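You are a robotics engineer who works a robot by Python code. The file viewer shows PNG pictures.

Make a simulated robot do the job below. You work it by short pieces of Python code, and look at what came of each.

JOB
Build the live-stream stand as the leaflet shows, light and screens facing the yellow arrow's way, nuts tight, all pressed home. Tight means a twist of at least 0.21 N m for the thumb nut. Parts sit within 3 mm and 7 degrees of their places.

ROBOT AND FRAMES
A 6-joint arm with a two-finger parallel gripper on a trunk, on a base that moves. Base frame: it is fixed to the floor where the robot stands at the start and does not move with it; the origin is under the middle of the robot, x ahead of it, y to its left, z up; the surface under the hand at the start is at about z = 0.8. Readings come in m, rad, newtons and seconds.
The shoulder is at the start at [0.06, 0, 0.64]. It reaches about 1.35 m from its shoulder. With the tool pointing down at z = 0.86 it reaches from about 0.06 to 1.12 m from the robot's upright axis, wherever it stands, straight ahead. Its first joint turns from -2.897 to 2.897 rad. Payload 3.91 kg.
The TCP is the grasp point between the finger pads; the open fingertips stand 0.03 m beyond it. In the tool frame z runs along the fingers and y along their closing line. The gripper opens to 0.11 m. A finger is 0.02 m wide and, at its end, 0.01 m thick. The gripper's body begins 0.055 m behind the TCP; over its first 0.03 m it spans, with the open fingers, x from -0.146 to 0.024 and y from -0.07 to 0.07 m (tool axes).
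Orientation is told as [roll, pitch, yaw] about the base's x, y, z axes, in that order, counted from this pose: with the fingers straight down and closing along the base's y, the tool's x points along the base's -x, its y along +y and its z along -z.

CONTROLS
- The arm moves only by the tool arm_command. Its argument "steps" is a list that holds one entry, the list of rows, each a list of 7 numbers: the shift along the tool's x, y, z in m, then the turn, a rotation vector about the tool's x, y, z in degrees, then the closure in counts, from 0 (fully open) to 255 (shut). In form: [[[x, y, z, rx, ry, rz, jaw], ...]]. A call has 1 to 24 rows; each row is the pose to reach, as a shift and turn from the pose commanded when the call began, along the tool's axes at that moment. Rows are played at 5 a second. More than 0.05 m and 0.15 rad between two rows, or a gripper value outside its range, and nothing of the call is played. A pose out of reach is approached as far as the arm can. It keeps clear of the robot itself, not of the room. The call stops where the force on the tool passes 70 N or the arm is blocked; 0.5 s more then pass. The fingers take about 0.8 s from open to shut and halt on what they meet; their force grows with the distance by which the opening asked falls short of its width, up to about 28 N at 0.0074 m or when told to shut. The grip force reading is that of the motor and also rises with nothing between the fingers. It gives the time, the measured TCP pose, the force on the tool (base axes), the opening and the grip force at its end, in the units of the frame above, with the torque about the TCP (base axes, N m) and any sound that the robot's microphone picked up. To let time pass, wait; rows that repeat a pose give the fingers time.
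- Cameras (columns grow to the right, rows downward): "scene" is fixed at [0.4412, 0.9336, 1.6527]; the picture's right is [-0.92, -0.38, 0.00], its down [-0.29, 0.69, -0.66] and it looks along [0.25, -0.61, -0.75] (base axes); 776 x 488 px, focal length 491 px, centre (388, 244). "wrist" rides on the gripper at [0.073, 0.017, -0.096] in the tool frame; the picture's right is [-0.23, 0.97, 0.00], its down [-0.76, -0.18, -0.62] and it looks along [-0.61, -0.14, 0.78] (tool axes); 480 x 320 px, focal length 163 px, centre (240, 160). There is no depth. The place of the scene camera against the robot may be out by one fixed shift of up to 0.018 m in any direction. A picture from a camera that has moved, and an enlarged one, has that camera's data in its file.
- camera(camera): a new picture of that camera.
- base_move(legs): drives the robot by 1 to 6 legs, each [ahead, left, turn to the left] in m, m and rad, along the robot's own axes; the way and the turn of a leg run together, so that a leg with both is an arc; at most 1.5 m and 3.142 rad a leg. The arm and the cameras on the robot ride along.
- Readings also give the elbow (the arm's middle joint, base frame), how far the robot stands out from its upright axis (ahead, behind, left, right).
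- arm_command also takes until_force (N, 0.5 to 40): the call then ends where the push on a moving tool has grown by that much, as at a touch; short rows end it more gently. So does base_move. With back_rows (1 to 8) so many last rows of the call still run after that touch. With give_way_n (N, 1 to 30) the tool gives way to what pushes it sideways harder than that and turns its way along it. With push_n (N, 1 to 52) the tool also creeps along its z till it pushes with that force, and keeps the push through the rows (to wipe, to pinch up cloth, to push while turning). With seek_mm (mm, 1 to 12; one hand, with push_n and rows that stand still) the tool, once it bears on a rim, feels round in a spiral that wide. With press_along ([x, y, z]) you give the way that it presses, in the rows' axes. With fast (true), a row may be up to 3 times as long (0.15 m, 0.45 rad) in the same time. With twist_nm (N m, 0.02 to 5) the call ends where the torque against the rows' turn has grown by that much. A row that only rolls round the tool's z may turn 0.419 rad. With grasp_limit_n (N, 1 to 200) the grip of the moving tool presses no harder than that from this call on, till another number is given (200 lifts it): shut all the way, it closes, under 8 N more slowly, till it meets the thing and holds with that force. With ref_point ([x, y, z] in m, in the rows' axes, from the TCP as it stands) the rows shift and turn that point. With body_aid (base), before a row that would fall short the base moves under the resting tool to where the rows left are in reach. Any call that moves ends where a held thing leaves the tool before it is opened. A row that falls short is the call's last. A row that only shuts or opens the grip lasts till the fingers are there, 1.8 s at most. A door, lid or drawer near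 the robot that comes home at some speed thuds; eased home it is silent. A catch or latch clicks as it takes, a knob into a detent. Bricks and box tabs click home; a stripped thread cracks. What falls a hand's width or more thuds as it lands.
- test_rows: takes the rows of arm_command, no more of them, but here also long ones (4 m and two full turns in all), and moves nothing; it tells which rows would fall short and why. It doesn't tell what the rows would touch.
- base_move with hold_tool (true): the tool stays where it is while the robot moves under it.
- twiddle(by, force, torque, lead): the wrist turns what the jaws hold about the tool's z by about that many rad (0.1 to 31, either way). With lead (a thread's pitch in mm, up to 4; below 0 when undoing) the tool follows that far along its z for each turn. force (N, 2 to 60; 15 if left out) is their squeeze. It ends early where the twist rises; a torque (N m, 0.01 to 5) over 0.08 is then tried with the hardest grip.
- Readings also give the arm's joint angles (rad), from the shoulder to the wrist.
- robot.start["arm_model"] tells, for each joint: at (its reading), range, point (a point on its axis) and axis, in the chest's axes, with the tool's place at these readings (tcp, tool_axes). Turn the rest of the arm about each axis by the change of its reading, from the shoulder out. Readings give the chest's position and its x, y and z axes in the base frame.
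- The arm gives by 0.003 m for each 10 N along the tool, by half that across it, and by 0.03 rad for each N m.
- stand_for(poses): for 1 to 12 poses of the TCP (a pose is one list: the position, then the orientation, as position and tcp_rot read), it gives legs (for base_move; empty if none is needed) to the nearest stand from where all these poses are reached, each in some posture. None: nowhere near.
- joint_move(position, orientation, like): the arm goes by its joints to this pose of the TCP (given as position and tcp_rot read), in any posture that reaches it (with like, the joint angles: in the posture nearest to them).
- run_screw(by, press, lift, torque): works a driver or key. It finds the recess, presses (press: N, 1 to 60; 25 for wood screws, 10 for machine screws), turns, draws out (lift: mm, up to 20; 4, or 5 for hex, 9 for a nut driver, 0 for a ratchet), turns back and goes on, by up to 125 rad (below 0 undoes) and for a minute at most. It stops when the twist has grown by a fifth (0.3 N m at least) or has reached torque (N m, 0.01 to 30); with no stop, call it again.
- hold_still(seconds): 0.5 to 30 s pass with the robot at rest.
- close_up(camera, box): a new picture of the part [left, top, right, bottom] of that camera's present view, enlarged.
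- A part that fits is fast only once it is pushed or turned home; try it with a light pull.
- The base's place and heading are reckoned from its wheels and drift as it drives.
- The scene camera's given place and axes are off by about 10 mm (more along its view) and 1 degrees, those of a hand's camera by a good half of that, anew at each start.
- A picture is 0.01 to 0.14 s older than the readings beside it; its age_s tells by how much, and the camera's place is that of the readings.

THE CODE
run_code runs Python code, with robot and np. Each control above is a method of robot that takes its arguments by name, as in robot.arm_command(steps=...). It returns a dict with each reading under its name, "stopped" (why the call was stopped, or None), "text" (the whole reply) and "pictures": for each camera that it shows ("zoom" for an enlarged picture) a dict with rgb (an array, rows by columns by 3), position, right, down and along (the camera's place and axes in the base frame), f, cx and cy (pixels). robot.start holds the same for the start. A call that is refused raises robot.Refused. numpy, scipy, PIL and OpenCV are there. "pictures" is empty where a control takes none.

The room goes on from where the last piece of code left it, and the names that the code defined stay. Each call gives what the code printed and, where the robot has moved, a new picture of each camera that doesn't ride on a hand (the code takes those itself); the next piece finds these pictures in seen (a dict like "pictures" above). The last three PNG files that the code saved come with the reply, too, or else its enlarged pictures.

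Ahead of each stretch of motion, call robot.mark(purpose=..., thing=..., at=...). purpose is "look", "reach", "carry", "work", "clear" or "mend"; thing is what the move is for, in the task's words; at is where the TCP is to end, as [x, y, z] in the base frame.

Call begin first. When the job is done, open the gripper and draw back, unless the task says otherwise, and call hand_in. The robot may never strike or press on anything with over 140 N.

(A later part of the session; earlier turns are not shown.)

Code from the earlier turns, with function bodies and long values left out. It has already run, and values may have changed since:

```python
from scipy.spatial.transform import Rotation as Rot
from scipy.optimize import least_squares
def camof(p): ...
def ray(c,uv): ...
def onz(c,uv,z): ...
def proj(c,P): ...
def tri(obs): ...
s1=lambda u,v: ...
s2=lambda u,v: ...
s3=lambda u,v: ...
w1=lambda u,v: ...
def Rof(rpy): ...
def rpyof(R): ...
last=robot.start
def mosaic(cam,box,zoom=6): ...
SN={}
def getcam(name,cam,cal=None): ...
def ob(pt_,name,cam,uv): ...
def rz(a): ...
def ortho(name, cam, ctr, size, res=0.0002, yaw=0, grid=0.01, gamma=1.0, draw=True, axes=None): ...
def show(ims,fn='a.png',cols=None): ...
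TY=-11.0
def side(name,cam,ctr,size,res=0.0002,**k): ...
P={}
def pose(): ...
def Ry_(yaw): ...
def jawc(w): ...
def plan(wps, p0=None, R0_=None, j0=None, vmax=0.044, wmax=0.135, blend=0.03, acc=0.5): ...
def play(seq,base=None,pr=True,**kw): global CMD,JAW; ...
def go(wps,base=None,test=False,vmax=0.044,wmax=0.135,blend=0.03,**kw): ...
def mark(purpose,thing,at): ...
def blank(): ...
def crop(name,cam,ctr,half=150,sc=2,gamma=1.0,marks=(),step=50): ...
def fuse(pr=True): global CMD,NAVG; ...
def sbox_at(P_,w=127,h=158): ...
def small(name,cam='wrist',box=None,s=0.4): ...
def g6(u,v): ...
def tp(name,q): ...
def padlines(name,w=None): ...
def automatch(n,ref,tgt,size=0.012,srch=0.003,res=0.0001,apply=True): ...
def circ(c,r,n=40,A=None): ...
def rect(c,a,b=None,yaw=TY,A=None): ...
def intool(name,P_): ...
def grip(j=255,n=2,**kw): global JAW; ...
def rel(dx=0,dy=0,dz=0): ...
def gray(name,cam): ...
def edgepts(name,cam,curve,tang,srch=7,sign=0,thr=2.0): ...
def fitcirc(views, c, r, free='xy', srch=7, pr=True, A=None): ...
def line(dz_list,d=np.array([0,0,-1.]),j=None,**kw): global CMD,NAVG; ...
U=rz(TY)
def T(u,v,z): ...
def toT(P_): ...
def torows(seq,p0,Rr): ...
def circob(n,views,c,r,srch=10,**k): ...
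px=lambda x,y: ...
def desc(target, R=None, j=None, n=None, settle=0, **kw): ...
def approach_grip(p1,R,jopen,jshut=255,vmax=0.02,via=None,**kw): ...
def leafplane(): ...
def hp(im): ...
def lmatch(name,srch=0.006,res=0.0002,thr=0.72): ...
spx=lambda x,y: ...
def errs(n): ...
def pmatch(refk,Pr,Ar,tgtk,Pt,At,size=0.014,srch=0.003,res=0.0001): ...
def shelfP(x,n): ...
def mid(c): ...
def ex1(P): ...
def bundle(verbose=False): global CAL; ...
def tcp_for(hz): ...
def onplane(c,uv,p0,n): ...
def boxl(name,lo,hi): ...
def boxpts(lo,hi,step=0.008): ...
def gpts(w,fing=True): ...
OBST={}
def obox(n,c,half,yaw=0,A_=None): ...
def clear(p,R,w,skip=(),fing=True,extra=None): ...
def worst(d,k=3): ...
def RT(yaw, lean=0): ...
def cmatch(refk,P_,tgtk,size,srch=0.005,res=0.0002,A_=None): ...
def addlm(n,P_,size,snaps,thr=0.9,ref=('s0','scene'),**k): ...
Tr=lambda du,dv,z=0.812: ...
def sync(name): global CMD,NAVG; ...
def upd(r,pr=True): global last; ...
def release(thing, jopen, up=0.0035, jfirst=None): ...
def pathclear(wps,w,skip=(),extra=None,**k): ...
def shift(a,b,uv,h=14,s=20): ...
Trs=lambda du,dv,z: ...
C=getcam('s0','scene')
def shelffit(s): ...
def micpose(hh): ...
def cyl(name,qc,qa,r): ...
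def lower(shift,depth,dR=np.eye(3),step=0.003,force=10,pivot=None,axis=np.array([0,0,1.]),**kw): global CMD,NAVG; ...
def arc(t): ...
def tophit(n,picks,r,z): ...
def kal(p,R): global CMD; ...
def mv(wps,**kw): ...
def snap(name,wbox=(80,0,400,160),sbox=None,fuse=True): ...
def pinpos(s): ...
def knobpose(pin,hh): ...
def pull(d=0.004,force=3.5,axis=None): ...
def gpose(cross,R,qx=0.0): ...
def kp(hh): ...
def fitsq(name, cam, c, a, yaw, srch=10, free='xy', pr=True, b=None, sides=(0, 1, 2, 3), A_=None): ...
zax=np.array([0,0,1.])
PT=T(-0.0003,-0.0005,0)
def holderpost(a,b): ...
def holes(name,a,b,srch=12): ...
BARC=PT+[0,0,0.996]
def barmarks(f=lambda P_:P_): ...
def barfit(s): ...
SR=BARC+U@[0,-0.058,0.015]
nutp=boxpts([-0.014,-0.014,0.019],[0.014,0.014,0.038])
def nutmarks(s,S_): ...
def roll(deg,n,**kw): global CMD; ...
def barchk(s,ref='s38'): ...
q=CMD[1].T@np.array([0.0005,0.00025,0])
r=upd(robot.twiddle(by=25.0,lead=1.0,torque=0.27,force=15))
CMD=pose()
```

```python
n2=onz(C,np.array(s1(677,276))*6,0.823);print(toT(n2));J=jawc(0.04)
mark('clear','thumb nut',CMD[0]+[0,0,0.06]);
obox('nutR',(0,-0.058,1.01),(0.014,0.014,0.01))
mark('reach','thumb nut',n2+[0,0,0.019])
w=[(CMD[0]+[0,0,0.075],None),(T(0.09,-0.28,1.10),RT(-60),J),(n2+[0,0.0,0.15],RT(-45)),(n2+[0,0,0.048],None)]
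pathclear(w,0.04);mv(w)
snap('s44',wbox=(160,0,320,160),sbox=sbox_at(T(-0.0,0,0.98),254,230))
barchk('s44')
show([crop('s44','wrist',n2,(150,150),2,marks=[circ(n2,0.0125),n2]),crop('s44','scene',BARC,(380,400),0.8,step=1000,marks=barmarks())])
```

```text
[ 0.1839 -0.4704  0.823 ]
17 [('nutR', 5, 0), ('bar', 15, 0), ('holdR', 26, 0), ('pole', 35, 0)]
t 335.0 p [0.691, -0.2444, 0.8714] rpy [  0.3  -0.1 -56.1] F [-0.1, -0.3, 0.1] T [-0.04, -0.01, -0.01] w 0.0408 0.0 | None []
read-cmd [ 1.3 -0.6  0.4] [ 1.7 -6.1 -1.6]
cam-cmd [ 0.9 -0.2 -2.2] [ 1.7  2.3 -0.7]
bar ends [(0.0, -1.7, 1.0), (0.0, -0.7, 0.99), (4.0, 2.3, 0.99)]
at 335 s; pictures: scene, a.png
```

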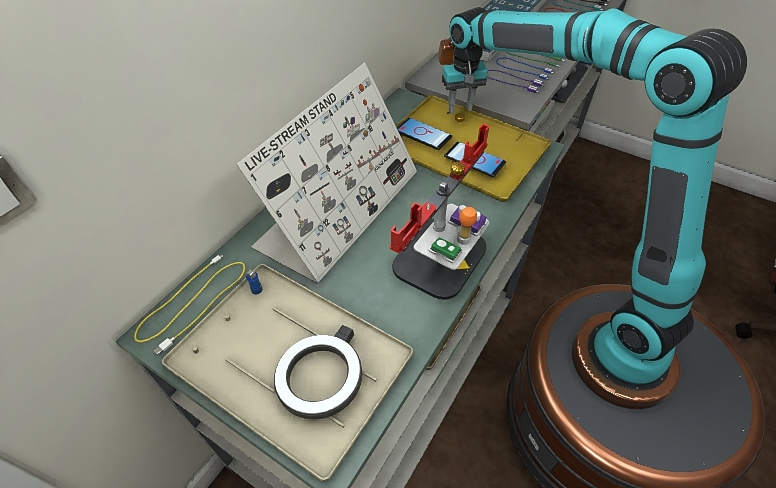

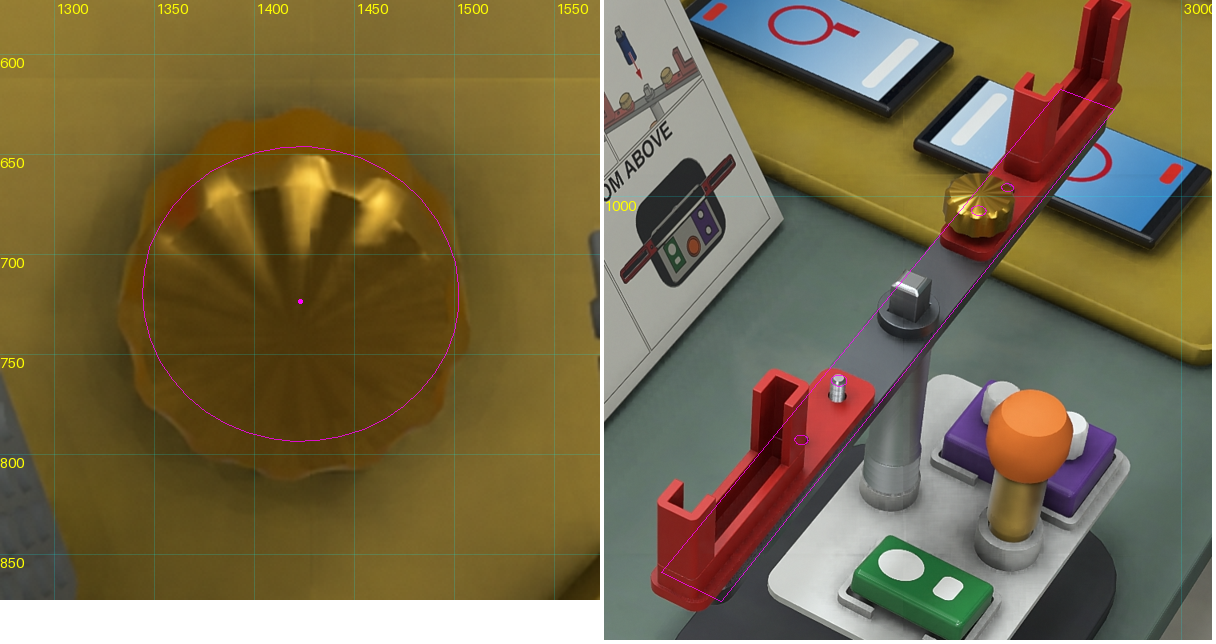

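```python
W=getcam('s44','wrist')
n2,e=tri([(W,(1420,738)),(C,np.array(s1(677,274))*6)]);print(toT(n2),e)
n2=onz(W,(1420,738),0.823);print(toT(n2))
p1=np.r_[n2[:2],0.8418]
approach_grip(p1,RT(-35),J,via=p1+[0,0,0.02],vmax=0.015)
assert 0.023<last['gripper_width']<0.030
SL=BARC+U@[0.0003,0.058,0.0153]
mark('carry','thumb nut',SL+[0,0,0.030])
w=[(p1+[0,0,0.10],None),(T(0.09,-0.24,1.10),None),(T(0.01,0.04,1.11),RT(0)),(SL+[0,0,0.085],None),(SL+[0,0,0.045],None)]
pathclear(w,0.028,extra=nutp,skip=('table','rimL'));mv(w)
snap('s45',wbox=(160,0,320,160),sbox=sbox_at(SL,127,79))
def nutmarks(s,S_): return [circ(S_,0.003),circ(S_-[0,0,0.0107],0.003),rect(BARC,0.026,0.33),circ(S_+U@[0,np.sign(toT(S_)[1])*0.028,-0.008],0.0025),cyl(s,np.array([0,0,0.0188]),zax,0.0125),tp(s,[0,0,0.0188]),cyl(s,np.array([0,0,0.0305]),zax,0.014)]
mk=nutmarks('s45',SL)
show([crop('s45','wrist',SL+[0,0,0.008],(260,180),1.5,marks=mk),crop('s45','scene',SL+[0,0,0.005],(90,90),3,marks=mk)])
```

```text
[ 0.1852 -0.4734  0.8215] [0.0001 0.0001]
[ 0.1847 -0.4728  0.823 ]
t 337.0 p [0.6893, -0.2466, 0.8418] rpy [  0.   -0.1 -46. ] F [-0.5, 0.0, -0.1] T [0.0, -0.02, 0.03] w 0.0266 27.7 | None ['mean force: [0.1, 0.2, -0.07]']
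19 [('holdL', 7, 18), ('bar', 9, 18), ('pole', 24, 18), ('holdR', 31, 12)]
t 342.1 p [0.6093, 0.3083, 1.0576] rpy [  0.1  -0.1 -10.8] F [0.2, 0.3, -0.7] T [0.03, -0.03, 0.01] w 0.0266 27.7 | None []
read-cmd [-0.6 -1.2  1.3] [ 0.6 -2.2  3. ]
cam-cmd [ 1.3 -0.8 -0.1] [ 1.8  1.9 -1.4]
at 342 s; pictures: scene, a.png
```

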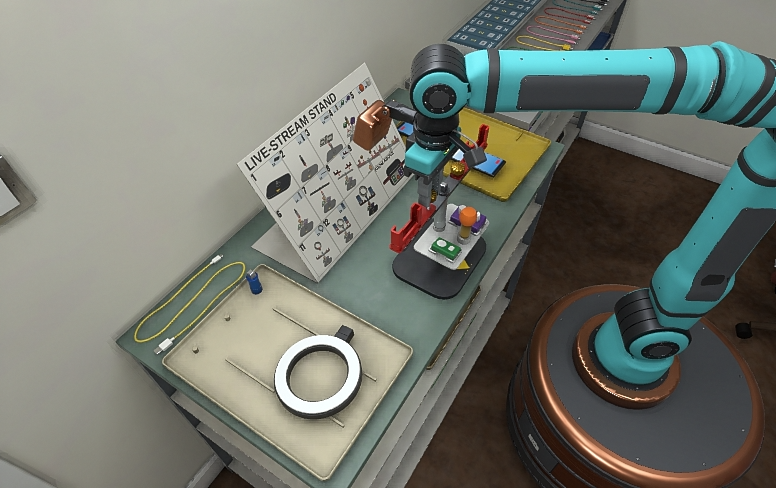

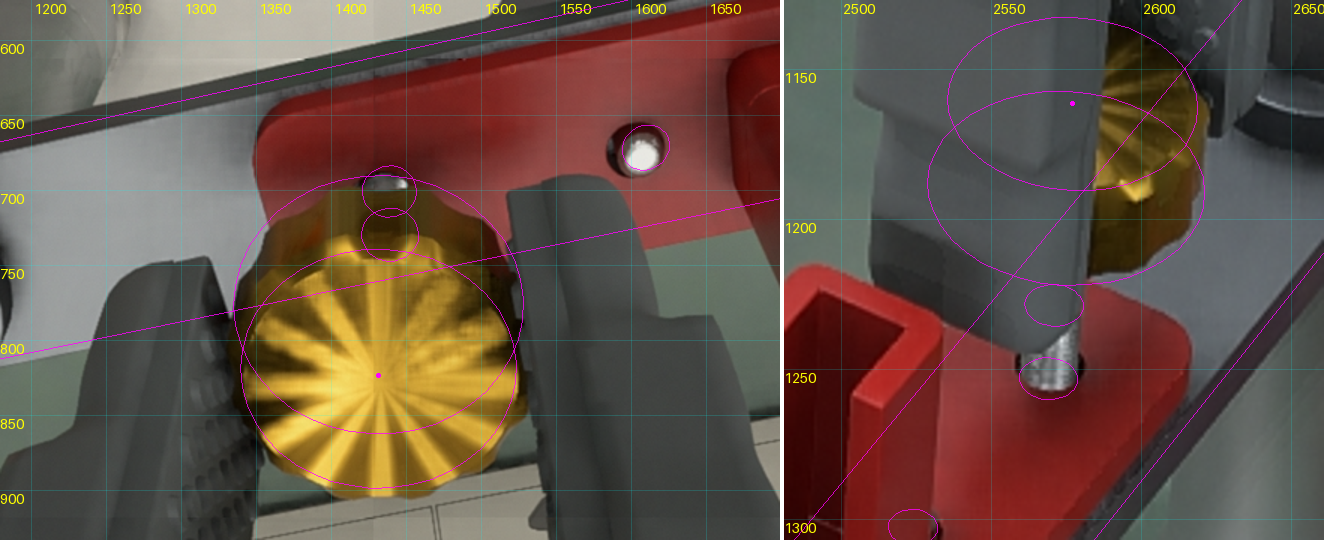

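```python
nb=tp('s45',[0,0,0.037]);print(toT(nb),toT(SL))
r=lower((SL-nb)*[1,1,0]+U@[0,-0.0006,0],0.020,dR=RT(0)@CMD[1].T,pivot=nb,force=4,step=0.002)
mark('work','thumb nut',SL+[0,0,0.026])
r=roll(120,6,push_n=4,twist_nm=0.2)
print(r['joint angles']);blank()
```

```text
[0.0004 0.0562 1.0204] [0.     0.0575 1.0113]
t 344.8 p [0.6082, 0.3082, 1.0419] rpy [  0.1  -0.2 -10.8] F [3.9, 0.9, -1.4] T [0.01, -0.04, 0.0] w 0.0266 27.9 | stopped in row 11: the force on the tool changed by as much as was asked; the commanded po []
went down 15.5 mm
t 346.8 p [0.6086, 0.3086, 1.042] rpy [   0.2    0.4 -130.8] F [7.4, 2.0, 3.6] T [-0.04, -0.28, 0.01] w 0.0266 28.2 | None []
[-0.325, -0.086, 0.0, 1.712, 0.0, 1.501, 2.606]
at 347 s; pictures: scene, a.png
```

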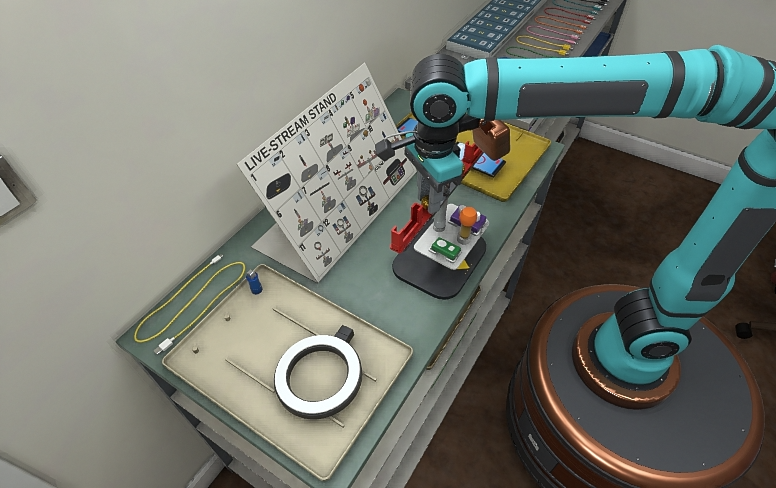

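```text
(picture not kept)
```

```python
q=CMD[1].T@np.array([0.0013,0.00035,0])
r=upd(robot.arm_command(steps=[[[float(q[0]),float(q[1]),0,0,0,0,255]]*4]))
SN['s46']={'scene':mosaic('scene',(380,130,510,305))[0]}
barchk('s46');print('base',[shift('s9','s46',proj(C,T(*p)),24) for p in ((-0.07,0.09,0.812),(0.07,0.09,0.812),(-0.075,-0.085,0.812))]);blank()
```

```text
t 347.7 p [0.6089, 0.3085, 1.042] rpy [   0.1    0.4 -130.7] F [2.5, 2.0, 4.0] T [0.02, -0.12, -0.02] w 0.0267 27.8 | None ['mean force: [3.67, 3.11, 3.0]']
bar ends [(2.7, -1.0, 0.99), (13.7, 4.3, 0.38), None]
base [(-0.3, -0.3, 0.99), (-20.0, 20.0, -0.06), (0.0, 0.0, 0.99)]
at 348 s; pictures: scene, a.png
```

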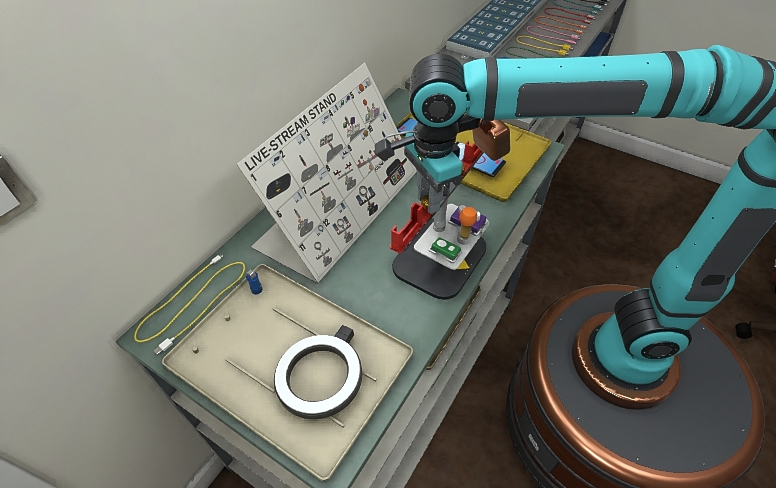

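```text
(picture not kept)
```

```python
q=CMD[1].T@np.array([0.0007,0.0007,0.0003])
r=upd(robot.arm_command(steps=[[[float(q[0]),float(q[1]),float(q[2]),0,0,0,255]]*2]))
r=upd(robot.twiddle(by=31.0,lead=1.0,torque=0.27,force=15))
CMD=pose();JAW=jawc(r['gripper_width']);PV=[0.001**2,0.002**2]
snap('s47',wbox=(160,0,320,160),sbox=sbox_at(T(0,0,0.99),254,230))
barchk('s47')
show([crop('s47','wrist',SL+[0,0,0.008],(260,220),1.0),side('s47','scene',SL+[0,0,-0.003],(0.06,0.06),res=0.00014,grid=0.005)])
```

```text
t 348.3 p [0.6105, 0.3099, 1.0418] rpy [   0.1    0.1 -130.9] F [0.7, 1.5, 2.3] T [0.0, -0.07, 0.03] w 0.0267 27.8 | None []
t 413.8 p [0.609, 0.3087, 1.038] rpy [   0.4    0.1 -131.6] F [-0.1, -0.4, 0.0] T [0.0, 0.03, 0.01] w 0.0419 0.1 | None ['mean force: [-0.2, -0.03, 0.06]', 'fingers rolled: 18.85', 'strokes: 7']
cam-cmd [-0.1  0.9  0.6] [ 0.6 -3.  -2.4]
bar ends [(1.0, 1.7, 0.99), (-24.0, -23.0, 0.41), (24.0, -12.0, 0.45)]
at 414 s; pictures: scene, a.png
```

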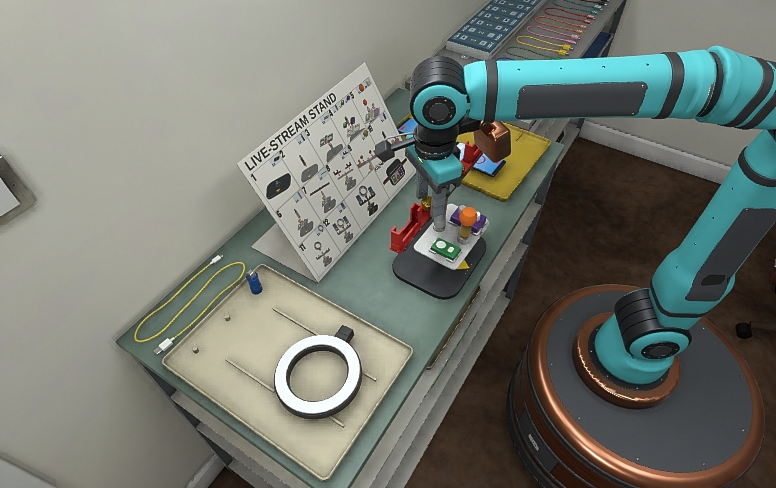

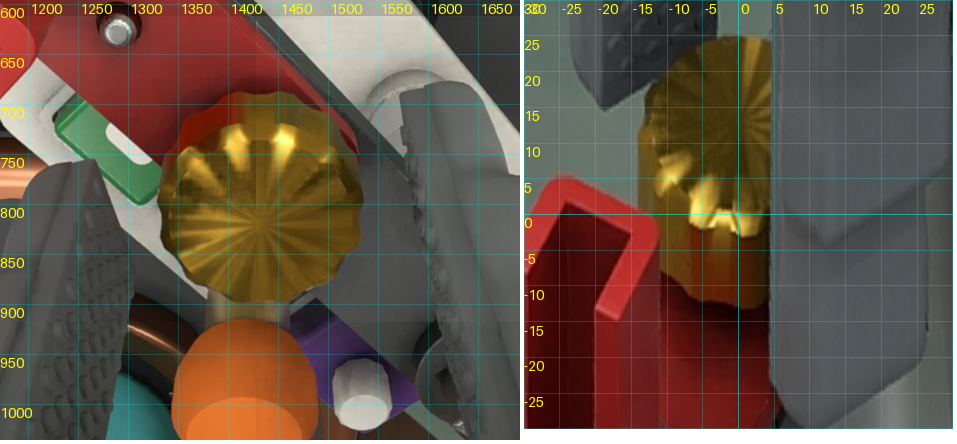

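```python
r=upd(robot.twiddle(by=19.0,lead=1.0,torque=0.27,force=15))
CMD=pose();JAW=jawc(r['gripper_width']);PV=[0.001**2,0.002**2]
snap('s48',wbox=(160,0,320,160),sbox=sbox_at(T(0,0,0.99),254,230))
barchk('s48')
bt=P['blue']*[1,1,0];bt=onz(C,np.array(s2(637,121))*6,0.867);print(toT(bt))
show([crop('s48','wrist',SL+[0,0,0.008],(260,220),1.0),side('s48','scene',SL+[0,0,-0.003],(0.06,0.06),res=0.00014,grid=0.005)])
```

```text
t 448.1 p [0.61, 0.309, 1.0364] rpy [ -0.2  -0.3 -62.5] F [1.1, 0.0, 0.0] T [0.02, 0.02, 0.03] w 0.0416 0.1 | it turns too hard, or the strokes slip, at about 0.25 N m ['mean force: [-0.24, -0.19, 0.18]', 'fingers rolled: 4.52', 'strokes: 4', 'stopped: it turns too hard, or the strokes slip, at about 0.25 N m']
cam-cmd [ 0.2  0.5 -0.2] [ 0.5 -1.7 -0.5]
bar ends [(-1.3, -0.3, 0.99), (-24.0, -18.0, 0.39), (4.0, 2.3, 0.99)]
[0.2717 0.2847 0.867 ]
at 448 s; pictures: scene, a.png
```

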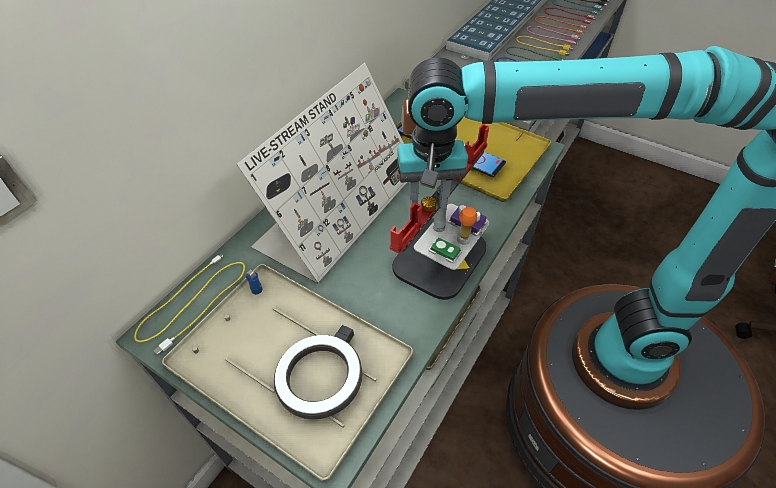

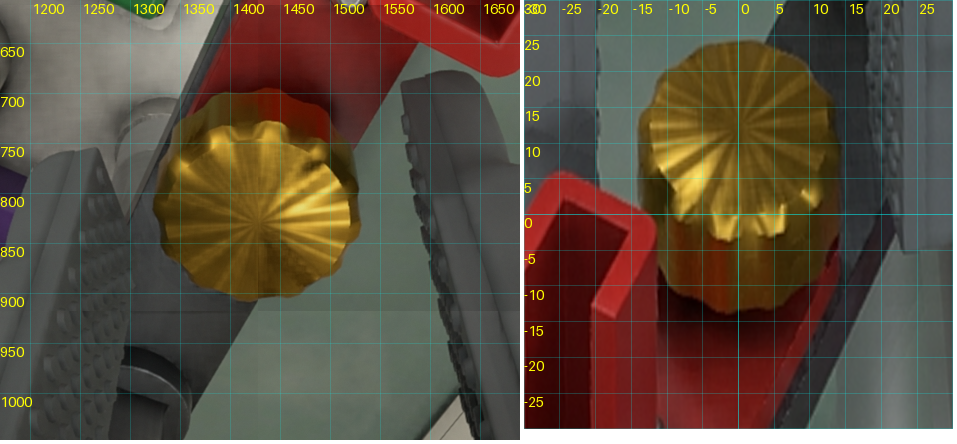

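```python
W=getcam('s48','wrist');nn=onz(W,(1430,826),tp('s48',[0,0,0.0178])[2]);print(intool('s48',nn))
mark('work','thumb nut',CMD[0])
grip(255,2)
r=roll(30,12,twist_nm=0.27)
print(r['text'][-400:]);blank()
```

```text
[ 0.0002 -0.0001  0.0178]
t 448.9 p [0.6096, 0.3088, 1.0363] rpy [  0.3  -0.3 -62.2] F [0.2, -1.1, -0.6] T [0.02, -0.02, 0.03] w 0.0267 28.1 | None ['mean force: [-0.4, -0.34, 0.02]']
t 452.9 p [0.6101, 0.3089, 1.0367] rpy [  0.1  -0.3 -91.8] F [-1.0, 0.3, -0.4] T [0.01, 0.02, 0.09] w 0.0267 28.2 | None []
idth: 0.0267
finger_force: 28.2
joint angles: [-0.326, -0.079, 0.0, 1.716, -0.007, 1.503, 1.929]
elbow: [0.0863, 0.1337, 1.2337]
joints allow a turn about the tool's z of: [1.047, -4.887]
robot x, y, heading: [0.0286, 0.1374, -0.004]
stands out: [0.639, 0.305, 0.305, 0.305]
chest position: [0.0887, 0.1359, 0.6401]
chest axes: [[1.0, -0.0022, -0.0025], [0.0022, 1.0, -0.0006], [0.0025, 0.0006, 1.0]]
at 453 s; pictures: scene, a.png
```

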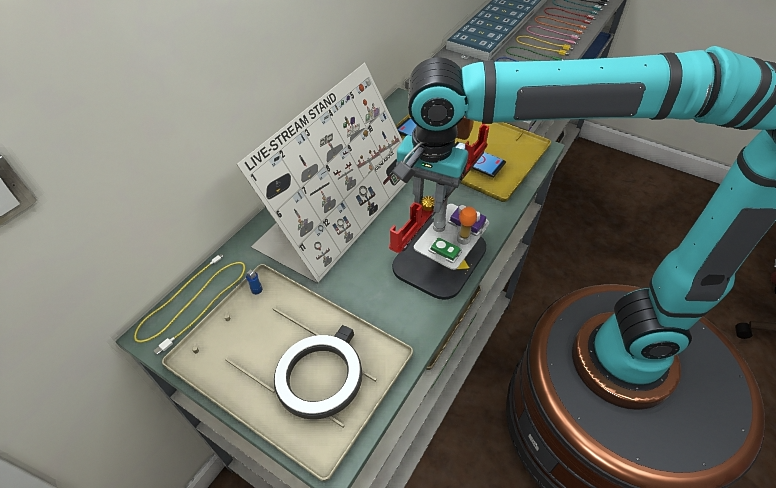

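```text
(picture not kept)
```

```python
snap('s49',wbox=(200,105,280,158),fuse=False)
r=upd(robot.arm_command(steps=[[[0,0,0,0,0,a,255] for a in (3,6,9,12,14,14,14)]],twist_nm=0.2))
snap('s50',wbox=(200,105,280,158),fuse=False)
show([crop(s,'wrist',(1430,795),(140,130),2,step=1000) for s in ('s49','s50')])
```

```text
t 454.6 p [0.61, 0.3087, 1.0366] rpy [   0.2   -0.5 -102.9] F [-1.3, -0.1, -0.1] T [-0.01, 0.02, -0.14] w 0.0266 27.6 | stopped in row 5: the torque grew by the amount asked; the commanded pose is now the measu []
at 455 s; pictures: scene, a.png
```

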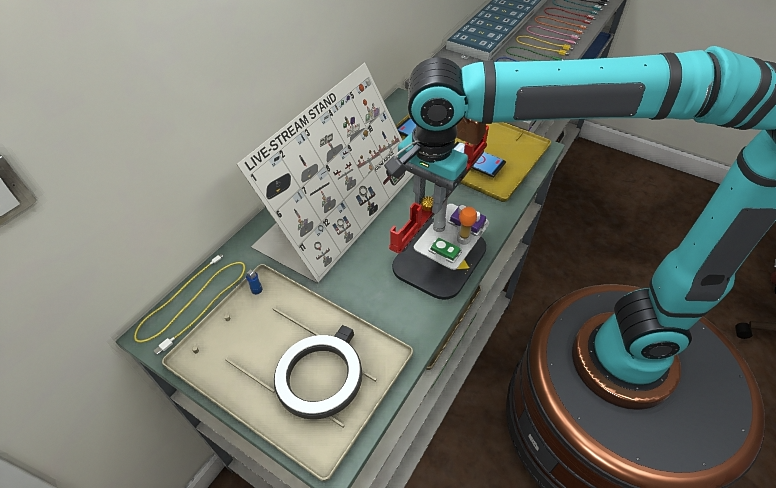

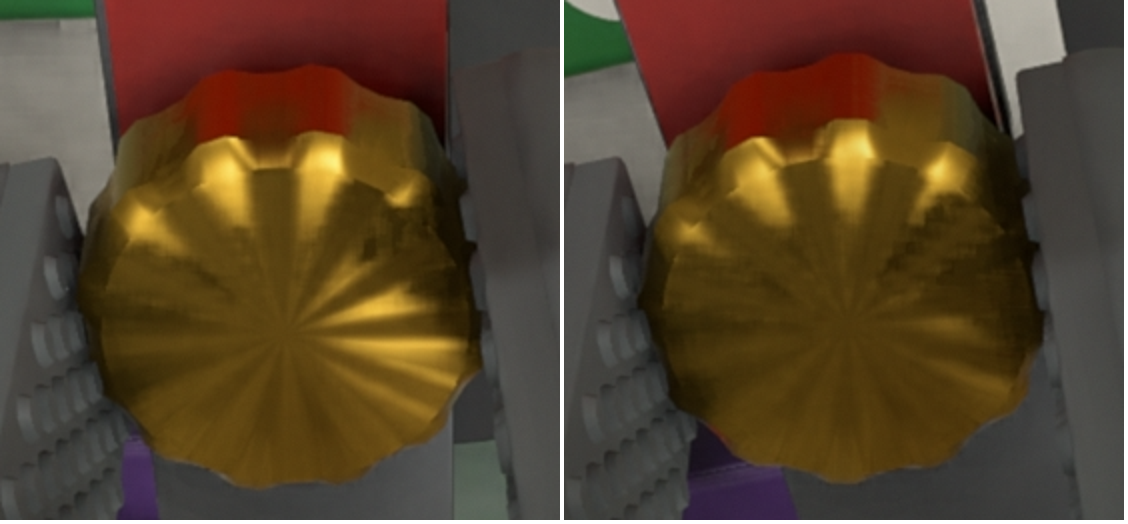

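```python
CMD=pose();PV=[0.001**2,0.002**2]
mark('clear','thumb nut',CMD[0]+[0,0,0.07])
grip(jawc(0.04),2)
obox('nutL',(0,0.058,1.01),(0.014,0.014,0.01))
for yaw,lean in ((90,0),(90,-10),(90,-15),(90,-20),(0,15),(0,25),(180,0)):
    R=RT(yaw,lean);p=gpose(bt-[0,0,0.0105],R)
    print(yaw,lean,[worst(clear(p+[0,0,dz],R,0.03,skip=('blue',)),1) for dz in (0,0.03,0.06)])
blank()
```

```text
t 455.4 p [0.6101, 0.3089, 1.0364] rpy [   0.1   -0.5 -102.5] F [-0.1, 0.2, 0.4] T [-0.02, -0.02, 0.03] w 0.0409 0.2 | None ['mean force: [-0.36, -0.25, 0.13]']
90 0 [[('leaflet', 3)], [('leaflet', 18)], [('leaflet', 33)]]
90 -10 [[('leaflet', 12)], [('leaflet', 26)], [('leaflet', 41)]]
90 -15 [[('leaflet', 22)], [('leaflet', 34)], [('leaflet', 47)]]
90 -20 [[('leaflet', 34)], [('leaflet', 43)], [('leaflet', 56)]]
0 15 [[('wall', 29)], [('wall', 29)], [('wall', 29)]]
0 25 [[('leaflet', 31)], [('leaflet', 34)], [('leaflet', 42)]]
180 0 [[('leaflet', 31)], [('leaflet', 31)], [('leaflet', 31)]]
at 455 s; pictures: scene, a.png
```

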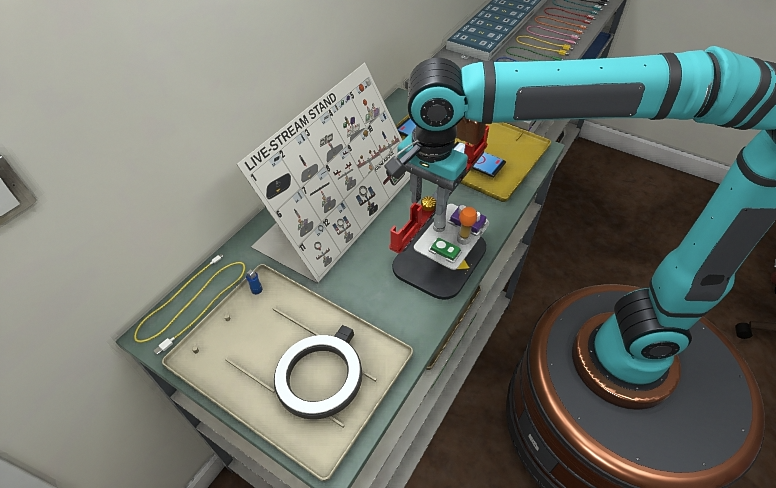

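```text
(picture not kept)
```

```python
print('bench far corner',toT(onz(C,np.array([117,342])*6,0.8)),toT(onz(C,np.array([262,207])*6,0.8)))
Rb=RT(0,15);J=jawc(0.032);p1=gpose(bt-[0,0,0.0105],Rb)
mark('reach','blue pole',p1)
w=[(CMD[0]+[0,0,0.07],None),(T(0.13,0.29,1.09),RT(0,8),J),(p1+[0,0,0.10],Rb),(p1+[0,0,0.028],None)]
pathclear(w,0.04);mv(w,test=True);mv(w)
snap('s51',wbox=(80,0,400,160),sbox=sbox_at(T(0,0,0.99),254,230))
barchk('s51')
sh,_=fitcirc([('s51','wrist',-110,110)],bt-[0,0,0.014],0.012,'xy',srch=12)
ss,_=fitcirc([('s0','scene',-110,110)],bt-[0,0,0.014],0.012,'xy',srch=4)
W=getcam('s51','wrist');s3_,e=tri([(W,proj(W,sh)),(C,proj(C,ss))]);print(toT(s3_),e)
show([crop('s51','wrist',bt-[0,0,0.02],(150,150),1.5,marks=[rect(sh+[0,0,0.014],0.009),circ(sh,0.012),circ(sh*[1,1,0]+[0,0,0.804],0.012)])])
```

```text
bench far corner [0.4236 0.5233 0.8   ] [0.4346 0.0917 0.8   ]
21 [('nutL', 7, 0), ('blue', 14, 20), ('bar', 16, 0), ('holdL', 25, 5)]
21 rows; every row is in reach
t 460.2 p [0.9126, 0.486, 0.9126] rpy [  0.3 -15.1 -11.1] F [0.5, 0.5, -0.1] T [0.01, 0.03, -0.03] w 0.0328 0.0 | None []
read-cmd [ 0.2  3.9 -0.9] [ 5.3 -3.3  0.5]
cam-cmd [-0.4 -0.3  0.2] [2.4 3.  0.6]
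bar ends [(-1.7, -0.3, 0.97), (-5.7, 24.0, 0.43), (-12.3, 22.0, 0.73)]
circle [0.9192 0.4816 0.853 ] r 0.0120 med res 0.77 n 57
circle [0.9209 0.4812 0.853 ] r 0.0120 med res 0.38 n 57
[0.272  0.2853 0.8524] [0.0007 0.0007]
at 460 s; pictures: scene, a.png
```

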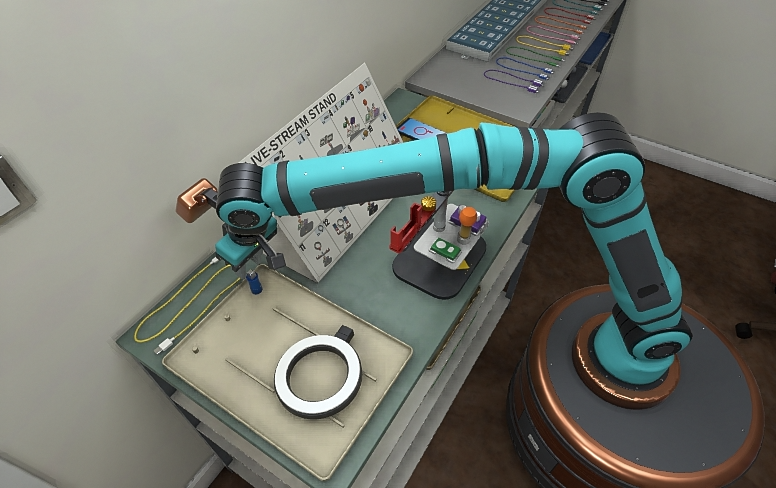

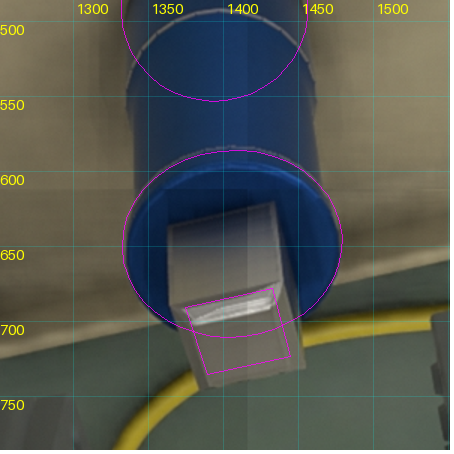

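```python
sh,_=fitcirc([('s51','wrist',-110,110)],onz(W,(1406,658),0.853),0.0118,'xy',srch=3)
tp_,e=tri([(W,(1411.5,716)),(C,np.array(s2(637,121))*6)]);s3_,e2=tri([(W,proj(W,sh)),(C,proj(C,ss))]);print(toT(tp_),e,toT(s3_),e2,toT(onz(W,(1411.5,716),0.8675)))
bt=np.r_[(onz(W,(1411.5,716),0.8675)[:2]+sh[:2])/2,0.8675]
p1=gpose(bt-[0,0,0.0100],Rb)
approach_grip(p1,Rb,J,via=p1+[0,0,0.018],vmax=0.015)
assert 0.008<last['gripper_width']<0.014
OBST.pop('blue')
q_top=Rb.T@(bt-p1);q_ax=Rb.T@np.array([0,0,-1.]);q_bot=q_top+q_ax*0.0635
def bp(z): return PT+[0,0,z]-Rb@q_bot
mark('carry','blue pole',bp(1.002))
polep=np.array([q_bot+Rb.T@d for d in boxpts([-0.012,-0.012,0],[0.012,0.012,0.05])])
w=[(p1+[0,0,0.055],None),(T(0.17,0.29,1.08),None),(T(0.06,0.12,1.16),None),(bp(1.06),None),(bp(1.0215),None)]
pathclear(w,0.012,extra=polep,skip=('table',));mv(w)
snap('s52',wbox=(160,0,320,160),sbox=sbox_at(T(0,0,1.02),127,158))
mk=[rect(PT+[0,0,1.016],0.009),circ(PT+[0,0,1.002],0.0125),cyl('s52',q_bot,q_ax,0.012),cyl('s52',q_top+q_ax*0.014,q_ax,0.012),cyl('s52',q_bot-q_ax*0.0175,q_ax,0.012),rect(BARC,0.026,0.33)]
show([crop('s52','wrist',PT+[0,0,1.035],(170,190),1.5,marks=mk),crop('s52','scene',PT+[0,0,1.035],(100,120),2.4,marks=mk)])
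```

```text
circle [0.9201 0.4813 0.853 ] r 0.0118 med res 0.45 n 57
[0.2703 0.2856 0.8693] [0.0001 0.0001] [0.2725 0.2852 0.8524] [0.0003 0.0003] [0.2719 0.2853 0.8675]
t 462.2 p [0.911, 0.4818, 0.8883] rpy [ -0.2 -15.1 -10.8] F [0.4, 0.1, 0.3] T [-0.05, 0.02, 0.0] w 0.0108 28.3 | None ['mean force: [0.0, -0.1, -0.19]']
16 [('pole', 5, 15), ('bar', 12, 15), ('wall', 29, 0), ('nutR', 29, 15)]
t 465.9 p [0.5914, 0.2534, 1.1074] rpy [ -0.2 -15.1 -10.9] F [0.4, -0.6, -1.2] T [0.02, 0.03, -0.01] w 0.0108 27.8 | None []
read-cmd [ 0.5 -0.7  3.4] [-4.2 -1.4  0.9]
cam-cmd [ 1.2  0.8 -0.6] [ 1.1 -1.1  1. ]
at 466 s; pictures: scene, a.png
```

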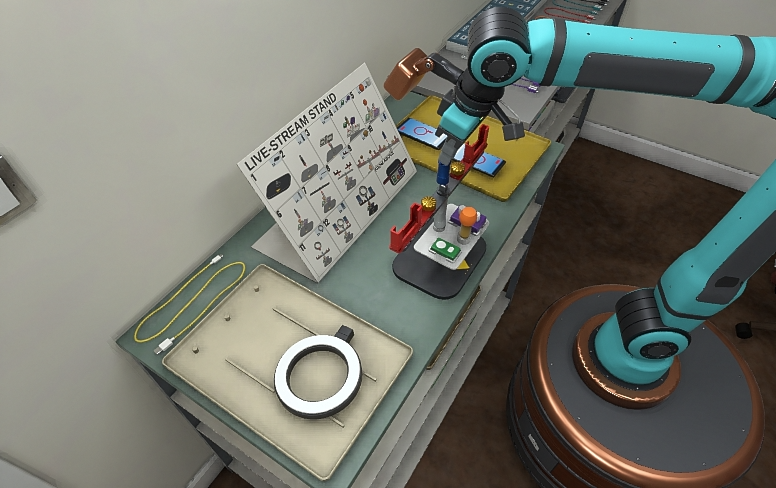

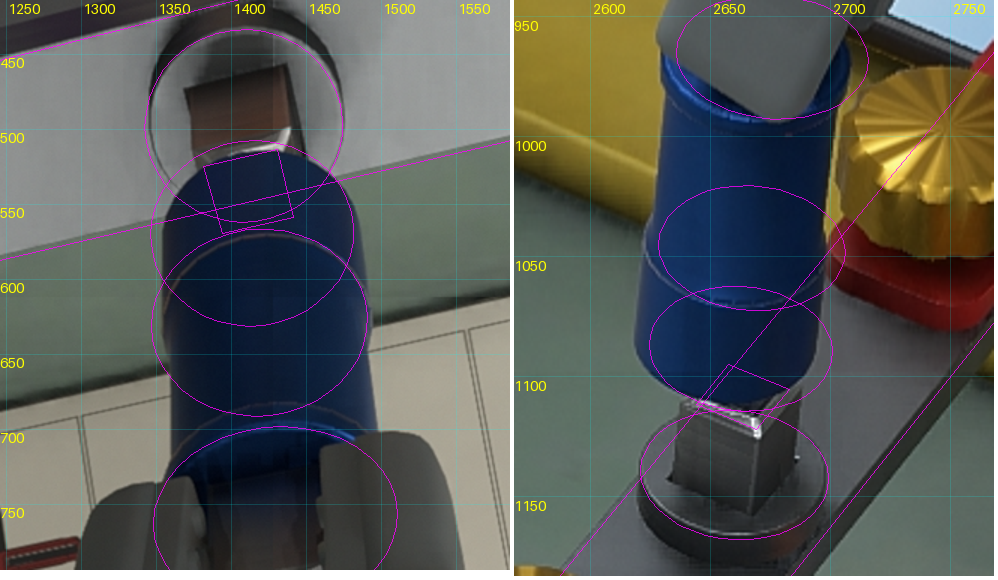

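```python
W=getcam('s52','wrist');pb0=tp('s52',q_bot)
a,_=fitcirc([('s52','wrist',-75,75)],pb0+U@[0.0015,0.0008,0],0.0118,'xy',srch=4);b,_=fitcirc([('s52','scene',-85,85)],pb0+U@[0.002,0.0005,0],0.0118,'xy',srch=4)
pb,e=tri([(W,proj(W,a)),(C,proj(C,b))]);print(toT(pb0),toT(pb),e)
a,_=fitcirc([('s52','wrist',-100,100)],PT+[0,0,1.002],0.0125,'xy',srch=3);b,_=fitcirc([('s52','scene',-100,100)],PT+[0,0,1.002],0.0125,'xy',srch=3)
ph,e=tri([(W,proj(W,a)),(C,proj(C,b))]);print(toT(ph),e)
r=lower((ph-pb)*[1,1,0],0.031,dR=Rb@CMD[1].T,pivot=pb,force=18)
if 'snap' in r['text']:
    mark('work','blue pole',CMD[0]);r=line([0.001,0.0016,0.0016,0.0016],d=zax)
blank()
```

```text
circle [0.6009 0.2528 1.024 ] r 0.0118 med res 0.11 n 39
circle [0.6019 0.2518 1.024 ] r 0.0118 med res 0.07 n 44
[ 0.0008 -0.0007  1.024 ] [0.0024 0.     1.0243] [0.0006 0.0006]
circle [0.5984 0.2532 1.002 ] r 0.0125 med res 0.36 n 52
circle [0.5989 0.2519 1.002 ] r 0.0125 med res 0.33 n 52
[-0.0006  0.      1.003 ] [0.0004 0.0004]
t 468.9 p [0.5887, 0.2547, 1.0871] rpy [  0.2 -15.2 -10.9] F [0.4, 0.1, 0.5] T [0.05, -0.13, -0.01] w 0.0108 27.7 | stopped in row 13: the force on the tool changed by as much as was asked; the commanded po ['heard: snap']
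went down 19.3 mm
t 469.8 p [0.5886, 0.2546, 1.0872] rpy [  0.2 -15.2 -10.9] F [0.9, 0.6, -5.6] T [0.05, -0.12, 0.05] w 0.0108 27.8 | None ['mean force: [1.42, 1.37, -4.65]']
at 470 s; pictures: scene, a.png
```

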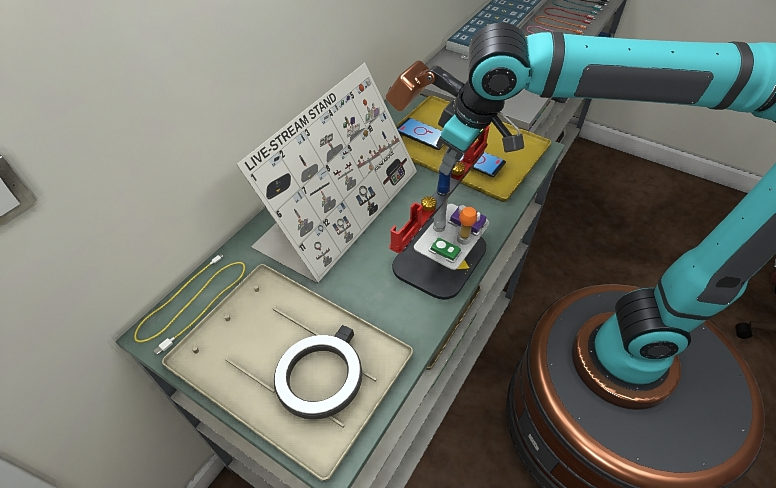

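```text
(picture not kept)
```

```python
def ringfit(views,x0,srch=(14,8,4,3),pr=True,free=(0,1,2,3,4,5,6),A0=np.eye(3)):
    x=np.array(x0,float);t=np.radians(np.arange(0,360,3))
    def geo(x,k):
        A_=Rot.from_rotvec(A0@[x[3],x[4],0]).as_matrix()@A0
        e=np.cos(t)[:,None]*A_[:,0]+np.sin(t)[:,None]*A_[:,1];tg=-np.sin(t)[:,None]*A_[:,0]+np.cos(t)[:,None]*A_[:,1]
        return x[:3]+x[5+k]*e,tg,A_
    fr=list(free)
    for s_ in srch:
        D=[]
        for v in views:
            cm=getcam(*v);im=SN[v[0]][v[1]]
            for k in (0,1):
                P_,tg,_=geo(x,k);uv,n,ok=edgepts(*v,P_,tg,s_,thr=40)
                q=proj(cm,P_);ins=(q[:,0]>20)&(q[:,1]>20)&(q[:,0]<im.shape[1]-20)&(q[:,1]<im.shape[0]-20)&((P_-cm['p'])@cm['R'][:,2]>0.02)
                # white on the band's side
                Pm=geo(np.r_[x[:5],x[5]-0.004,x[6]+0.004],k)[0];qm=np.clip(proj(cm,Pm).astype(int),0,[im.shape[1]-1,im.shape[0]-1])
                wh=im[qm[:,1],qm[:,0]].min(1)>130
                D.append((cm,k,uv,n,ok&ins&wh))
        def res(y):
            xx=x.copy();xx[fr]=y
            return np.concatenate([((proj(cm,geo(xx,k)[0])-uv)*n).sum(1)[ok] for cm,k,uv,n,ok in D])
        s=least_squares(res,x[fr],loss='cauchy',f_scale=1.0,x_scale=0.001);x[fr]=s.x
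    if pr: print('ring',toT(x[:3]),'tilt',np.degrees(x[3:5]),'radii',x[5:],'med',np.median(np.abs(s.fun)),[int(d[4].sum()) for d in D])
    return x,geo(x,0)[2]
x0=np.r_[T(0.034,0.372,0.832),0,0,0.076,0.0555]
xr,Ar=ringfit([('s0','scene')],x0,srch=(20,12,6,3),free=(0,1,3,4,5,6))
xr,Ar=ringfit([('s0','scene'),('s0','wrist'),('s1','wrist'),('s6','wrist'),('s2','wrist')],xr,srch=(25,14,8,4,3))
mk=[circ(xr[:3],xr[5],A=Ar,n=80),circ(xr[:3],xr[6],A=Ar,n=80)]
nk=xr[:3]+U@[0.008,-0.092,-0.005]
show([crop('s0','scene',nk,(90,90),3,gamma=0.6,step=20,marks=mk),crop('s0','wrist',nk,(70,70),3.8,gamma=0.6,step=20,marks=mk),crop('s6','wrist',(2150,130),(180,130),1.6,gamma=0.6,marks=mk)])
```

```text
ring [0.0394 0.3726 0.832 ] tilt [0.7531 3.7408] radii [0.0768 0.0565] med 0.4428432046249072 [120, 120]
ring [0.041  0.3716 0.8285] tilt [1.0231 4.1752] radii [0.0773 0.0568] med 0.7059568111704536 [120, 120, 89, 109, 48, 46, 48, 72, 27, 31]
at 470 s; pictures: a.png
```

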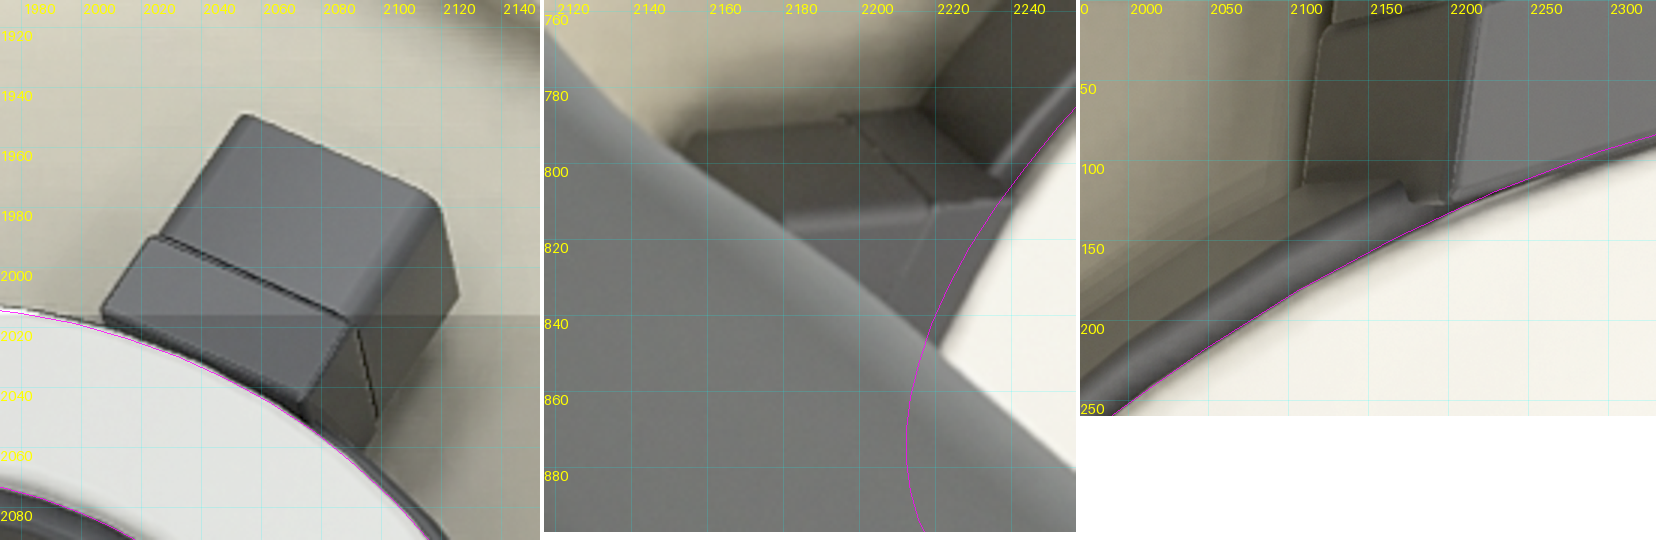

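```python
release('blue pole',jawc(0.032),up=-0.0012)
obox('pole',(0,0,0.935),(0.012,0.012,0.131))
Aring=Ar@rz(TY+4)
nkc=xr[:3]+Aring@[0,-0.092,0]
Rr=Ar@RT(94);J=jawc(0.042)
pg=nkc+Rr@np.array([0,0,0.020-0.03])
mark('reach','ring light',pg)
w=[(CMD[0]+[0,0,0.045],None),(T(0.04,0.26,1.10),RT(70),J),(pg-Rr[:,2]*0.12,Rr),(pg-Rr[:,2]*0.045,None)]
pathclear(w,0.04);mv(w,test=True);mv(w)
snap('s53',wbox=(40,0,440,208),sbox=(290,130,540,365))
barchk('s53')
xr2,Ar2=ringfit([('s0','scene'),('s53','wrist')],xr,srch=(20,10,5,3))
show([crop('s53','wrist',nkc,(450,380),0.8,gamma=0.7,marks=[circ(xr2[:3],xr2[5],A=Ar2,n=80),circ(xr2[:3],xr2[6],A=Ar2,n=80)]),ortho('s53','wrist',nkc,(0.05,0.06),res=0.000125,axes=Aring,gamma=0.7,grid=0.005),ortho('s0','scene',nkc,(0.05,0.06),res=0.000125,axes=Aring,gamma=0.7,grid=0.005)])
```

```text
18 [('pole', 10, 0), ('holdL', 15, 17), ('bar', 15, 17), ('table', 46, 17)]
18 rows; every row is in reach
t 474.8 p [0.7018, 0.5165, 0.881] rpy [ 4.8 -0.3 82.6] F [0.3, 0.1, 0.4] T [0.03, -0.01, -0.01] w 0.041 0.0 | None []
read-cmd [-1.  -1.3 -1.5] [-2.7  8.9 -6.2]
cam-cmd [-0.8 -0.9 -1.5] [0.6 1.7 1.4]
bar ends [(19.7, 20.0, 0.37), (-12.3, -10.0, 0.29), None]
ring [0.0406 0.3716 0.8288] tilt [1.1053 3.8733] radii [0.0773 0.0568] med 0.5141342805986537 [120, 120, 20, 20]
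at 475 s; pictures: scene, a.png
```

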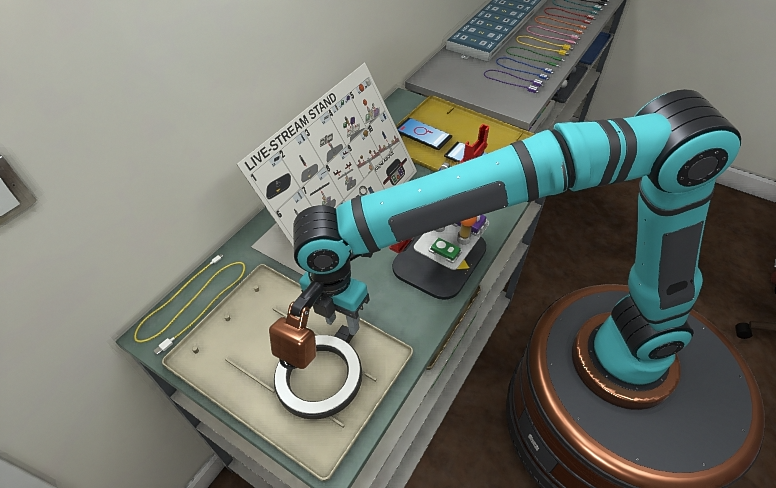

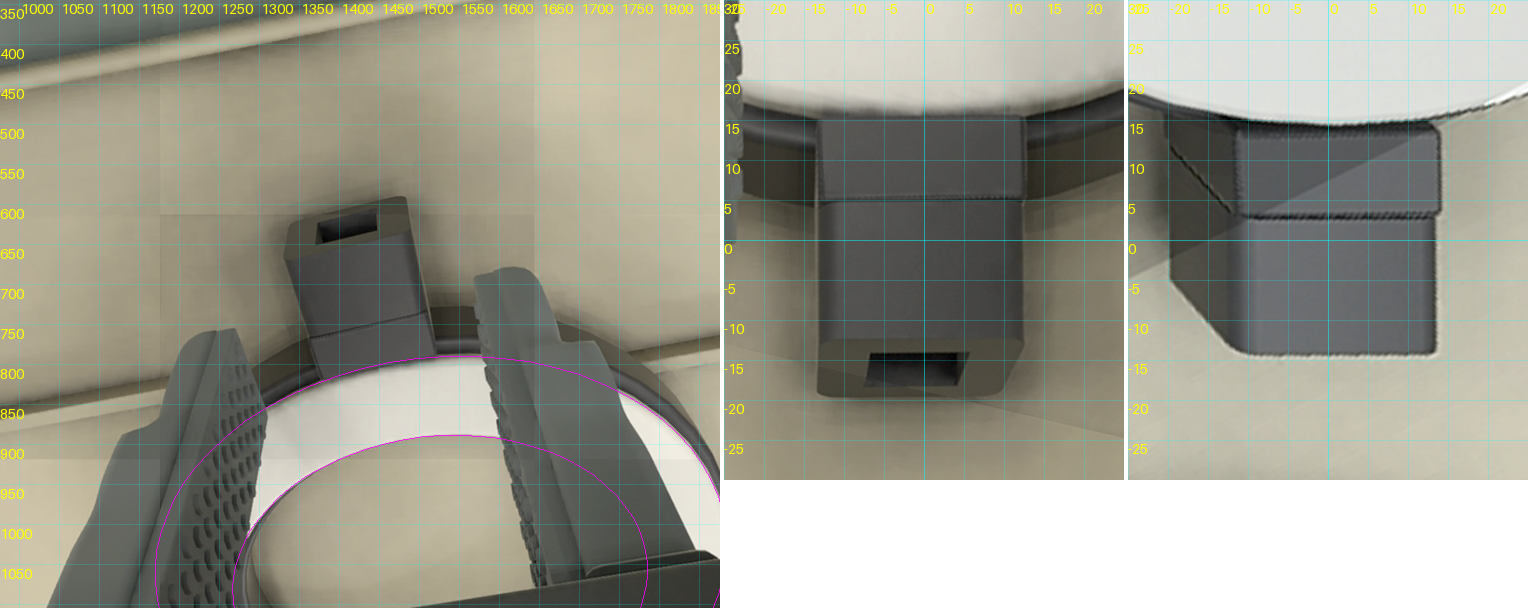

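```python
AM=robot.start['arm_model'];JAT=np.array(AM['at']);JP=np.array(AM['point']);JA=np.array(AM['axis']);JR=np.array(AM['range'])
def fk(q,pts=False):
    R=np.eye(3);t=np.zeros(3);out=[]
    for i in range(7):
        out.append(R@JP[i]+t)
        if i==2: continue
        Ri=Rot.from_rotvec(JA[i]/np.linalg.norm(JA[i])*(q[i]-JAT[i])).as_matrix();t=t+R@(JP[i]-Ri@JP[i]);R=R@Ri
    cp=np.array([0.0884,0.136,0.6396]);cR=Rot.from_rotvec([-0.0005,0.002,-0.0022]).as_matrix()
    p=cp+cR@(R@AM['tcp']+t);Rt_=cR@R@np.array(AM['tool_axes']).T
    return (p,Rt_,np.array(out)@cR.T+cp) if pts else (p,Rt_)
def ik(p,R,q0):
    idx=[0,1,3,4,5,6]
    def res(x):
        q=np.zeros(7);q[idx]=x;a,b=fk(q);return np.r_[a-p,0.3*Rot.from_matrix(b@R.T).as_rotvec(),1e-4*(x-np.array(q0)[idx])]
    s=least_squares(res,np.array(q0)[idx]);q=np.zeros(7);q[idx]=s.x;return q
q=np.array(last['joint angles']);print(fk(q)[0],last['position'])
def armclear(q,names=None):
    _,_,J_=fk(q,True);d={}
    X=np.vstack([np.linspace(J_[3],J_[4],8),np.linspace(J_[4],J_[5],30)])
    for n,(c,A_,hf) in OBST.items():
        if n in('table','side','wall'): continue
        qq=np.abs((X-c)@A_)-hf;d[n]=float((np.linalg.norm(np.maximum(qq,0),axis=1)).min())-0.05
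    return d
Aring=Ar2@rz(TY+4.3);Rr=Ar2@RT(94.3)
ntop=nkc+Aring@[-0.0003,0.0005,0.0023]
pg=ntop+Rr@np.array([0,0,0.022-0.03]);print(toT(pg))
print(worst(armclear(q)),worst(armclear(ik(pg,Rr,q))),worst(clear(pg,Rr,0.04)))
u_=proj(C,np.linspace(*fk(q,True)[2][4:6],2))/6;print(u_)
blank()
```

```text
[0.6998 0.5154 0.8847] [0.7018, 0.5165, 0.881]
[0.0477 0.2803 0.838 ]
[('holdL', 31), ('bar', 68), ('nutL', 107)] [('holdL', 0), ('bar', 36), ('nutL', 88)] [('table', 2), ('bar', 22), ('holdL', 28)]
[[564.1402 158.257 ]
 [323.5627 238.4818]]
at 475 s; pictures: a.png
```

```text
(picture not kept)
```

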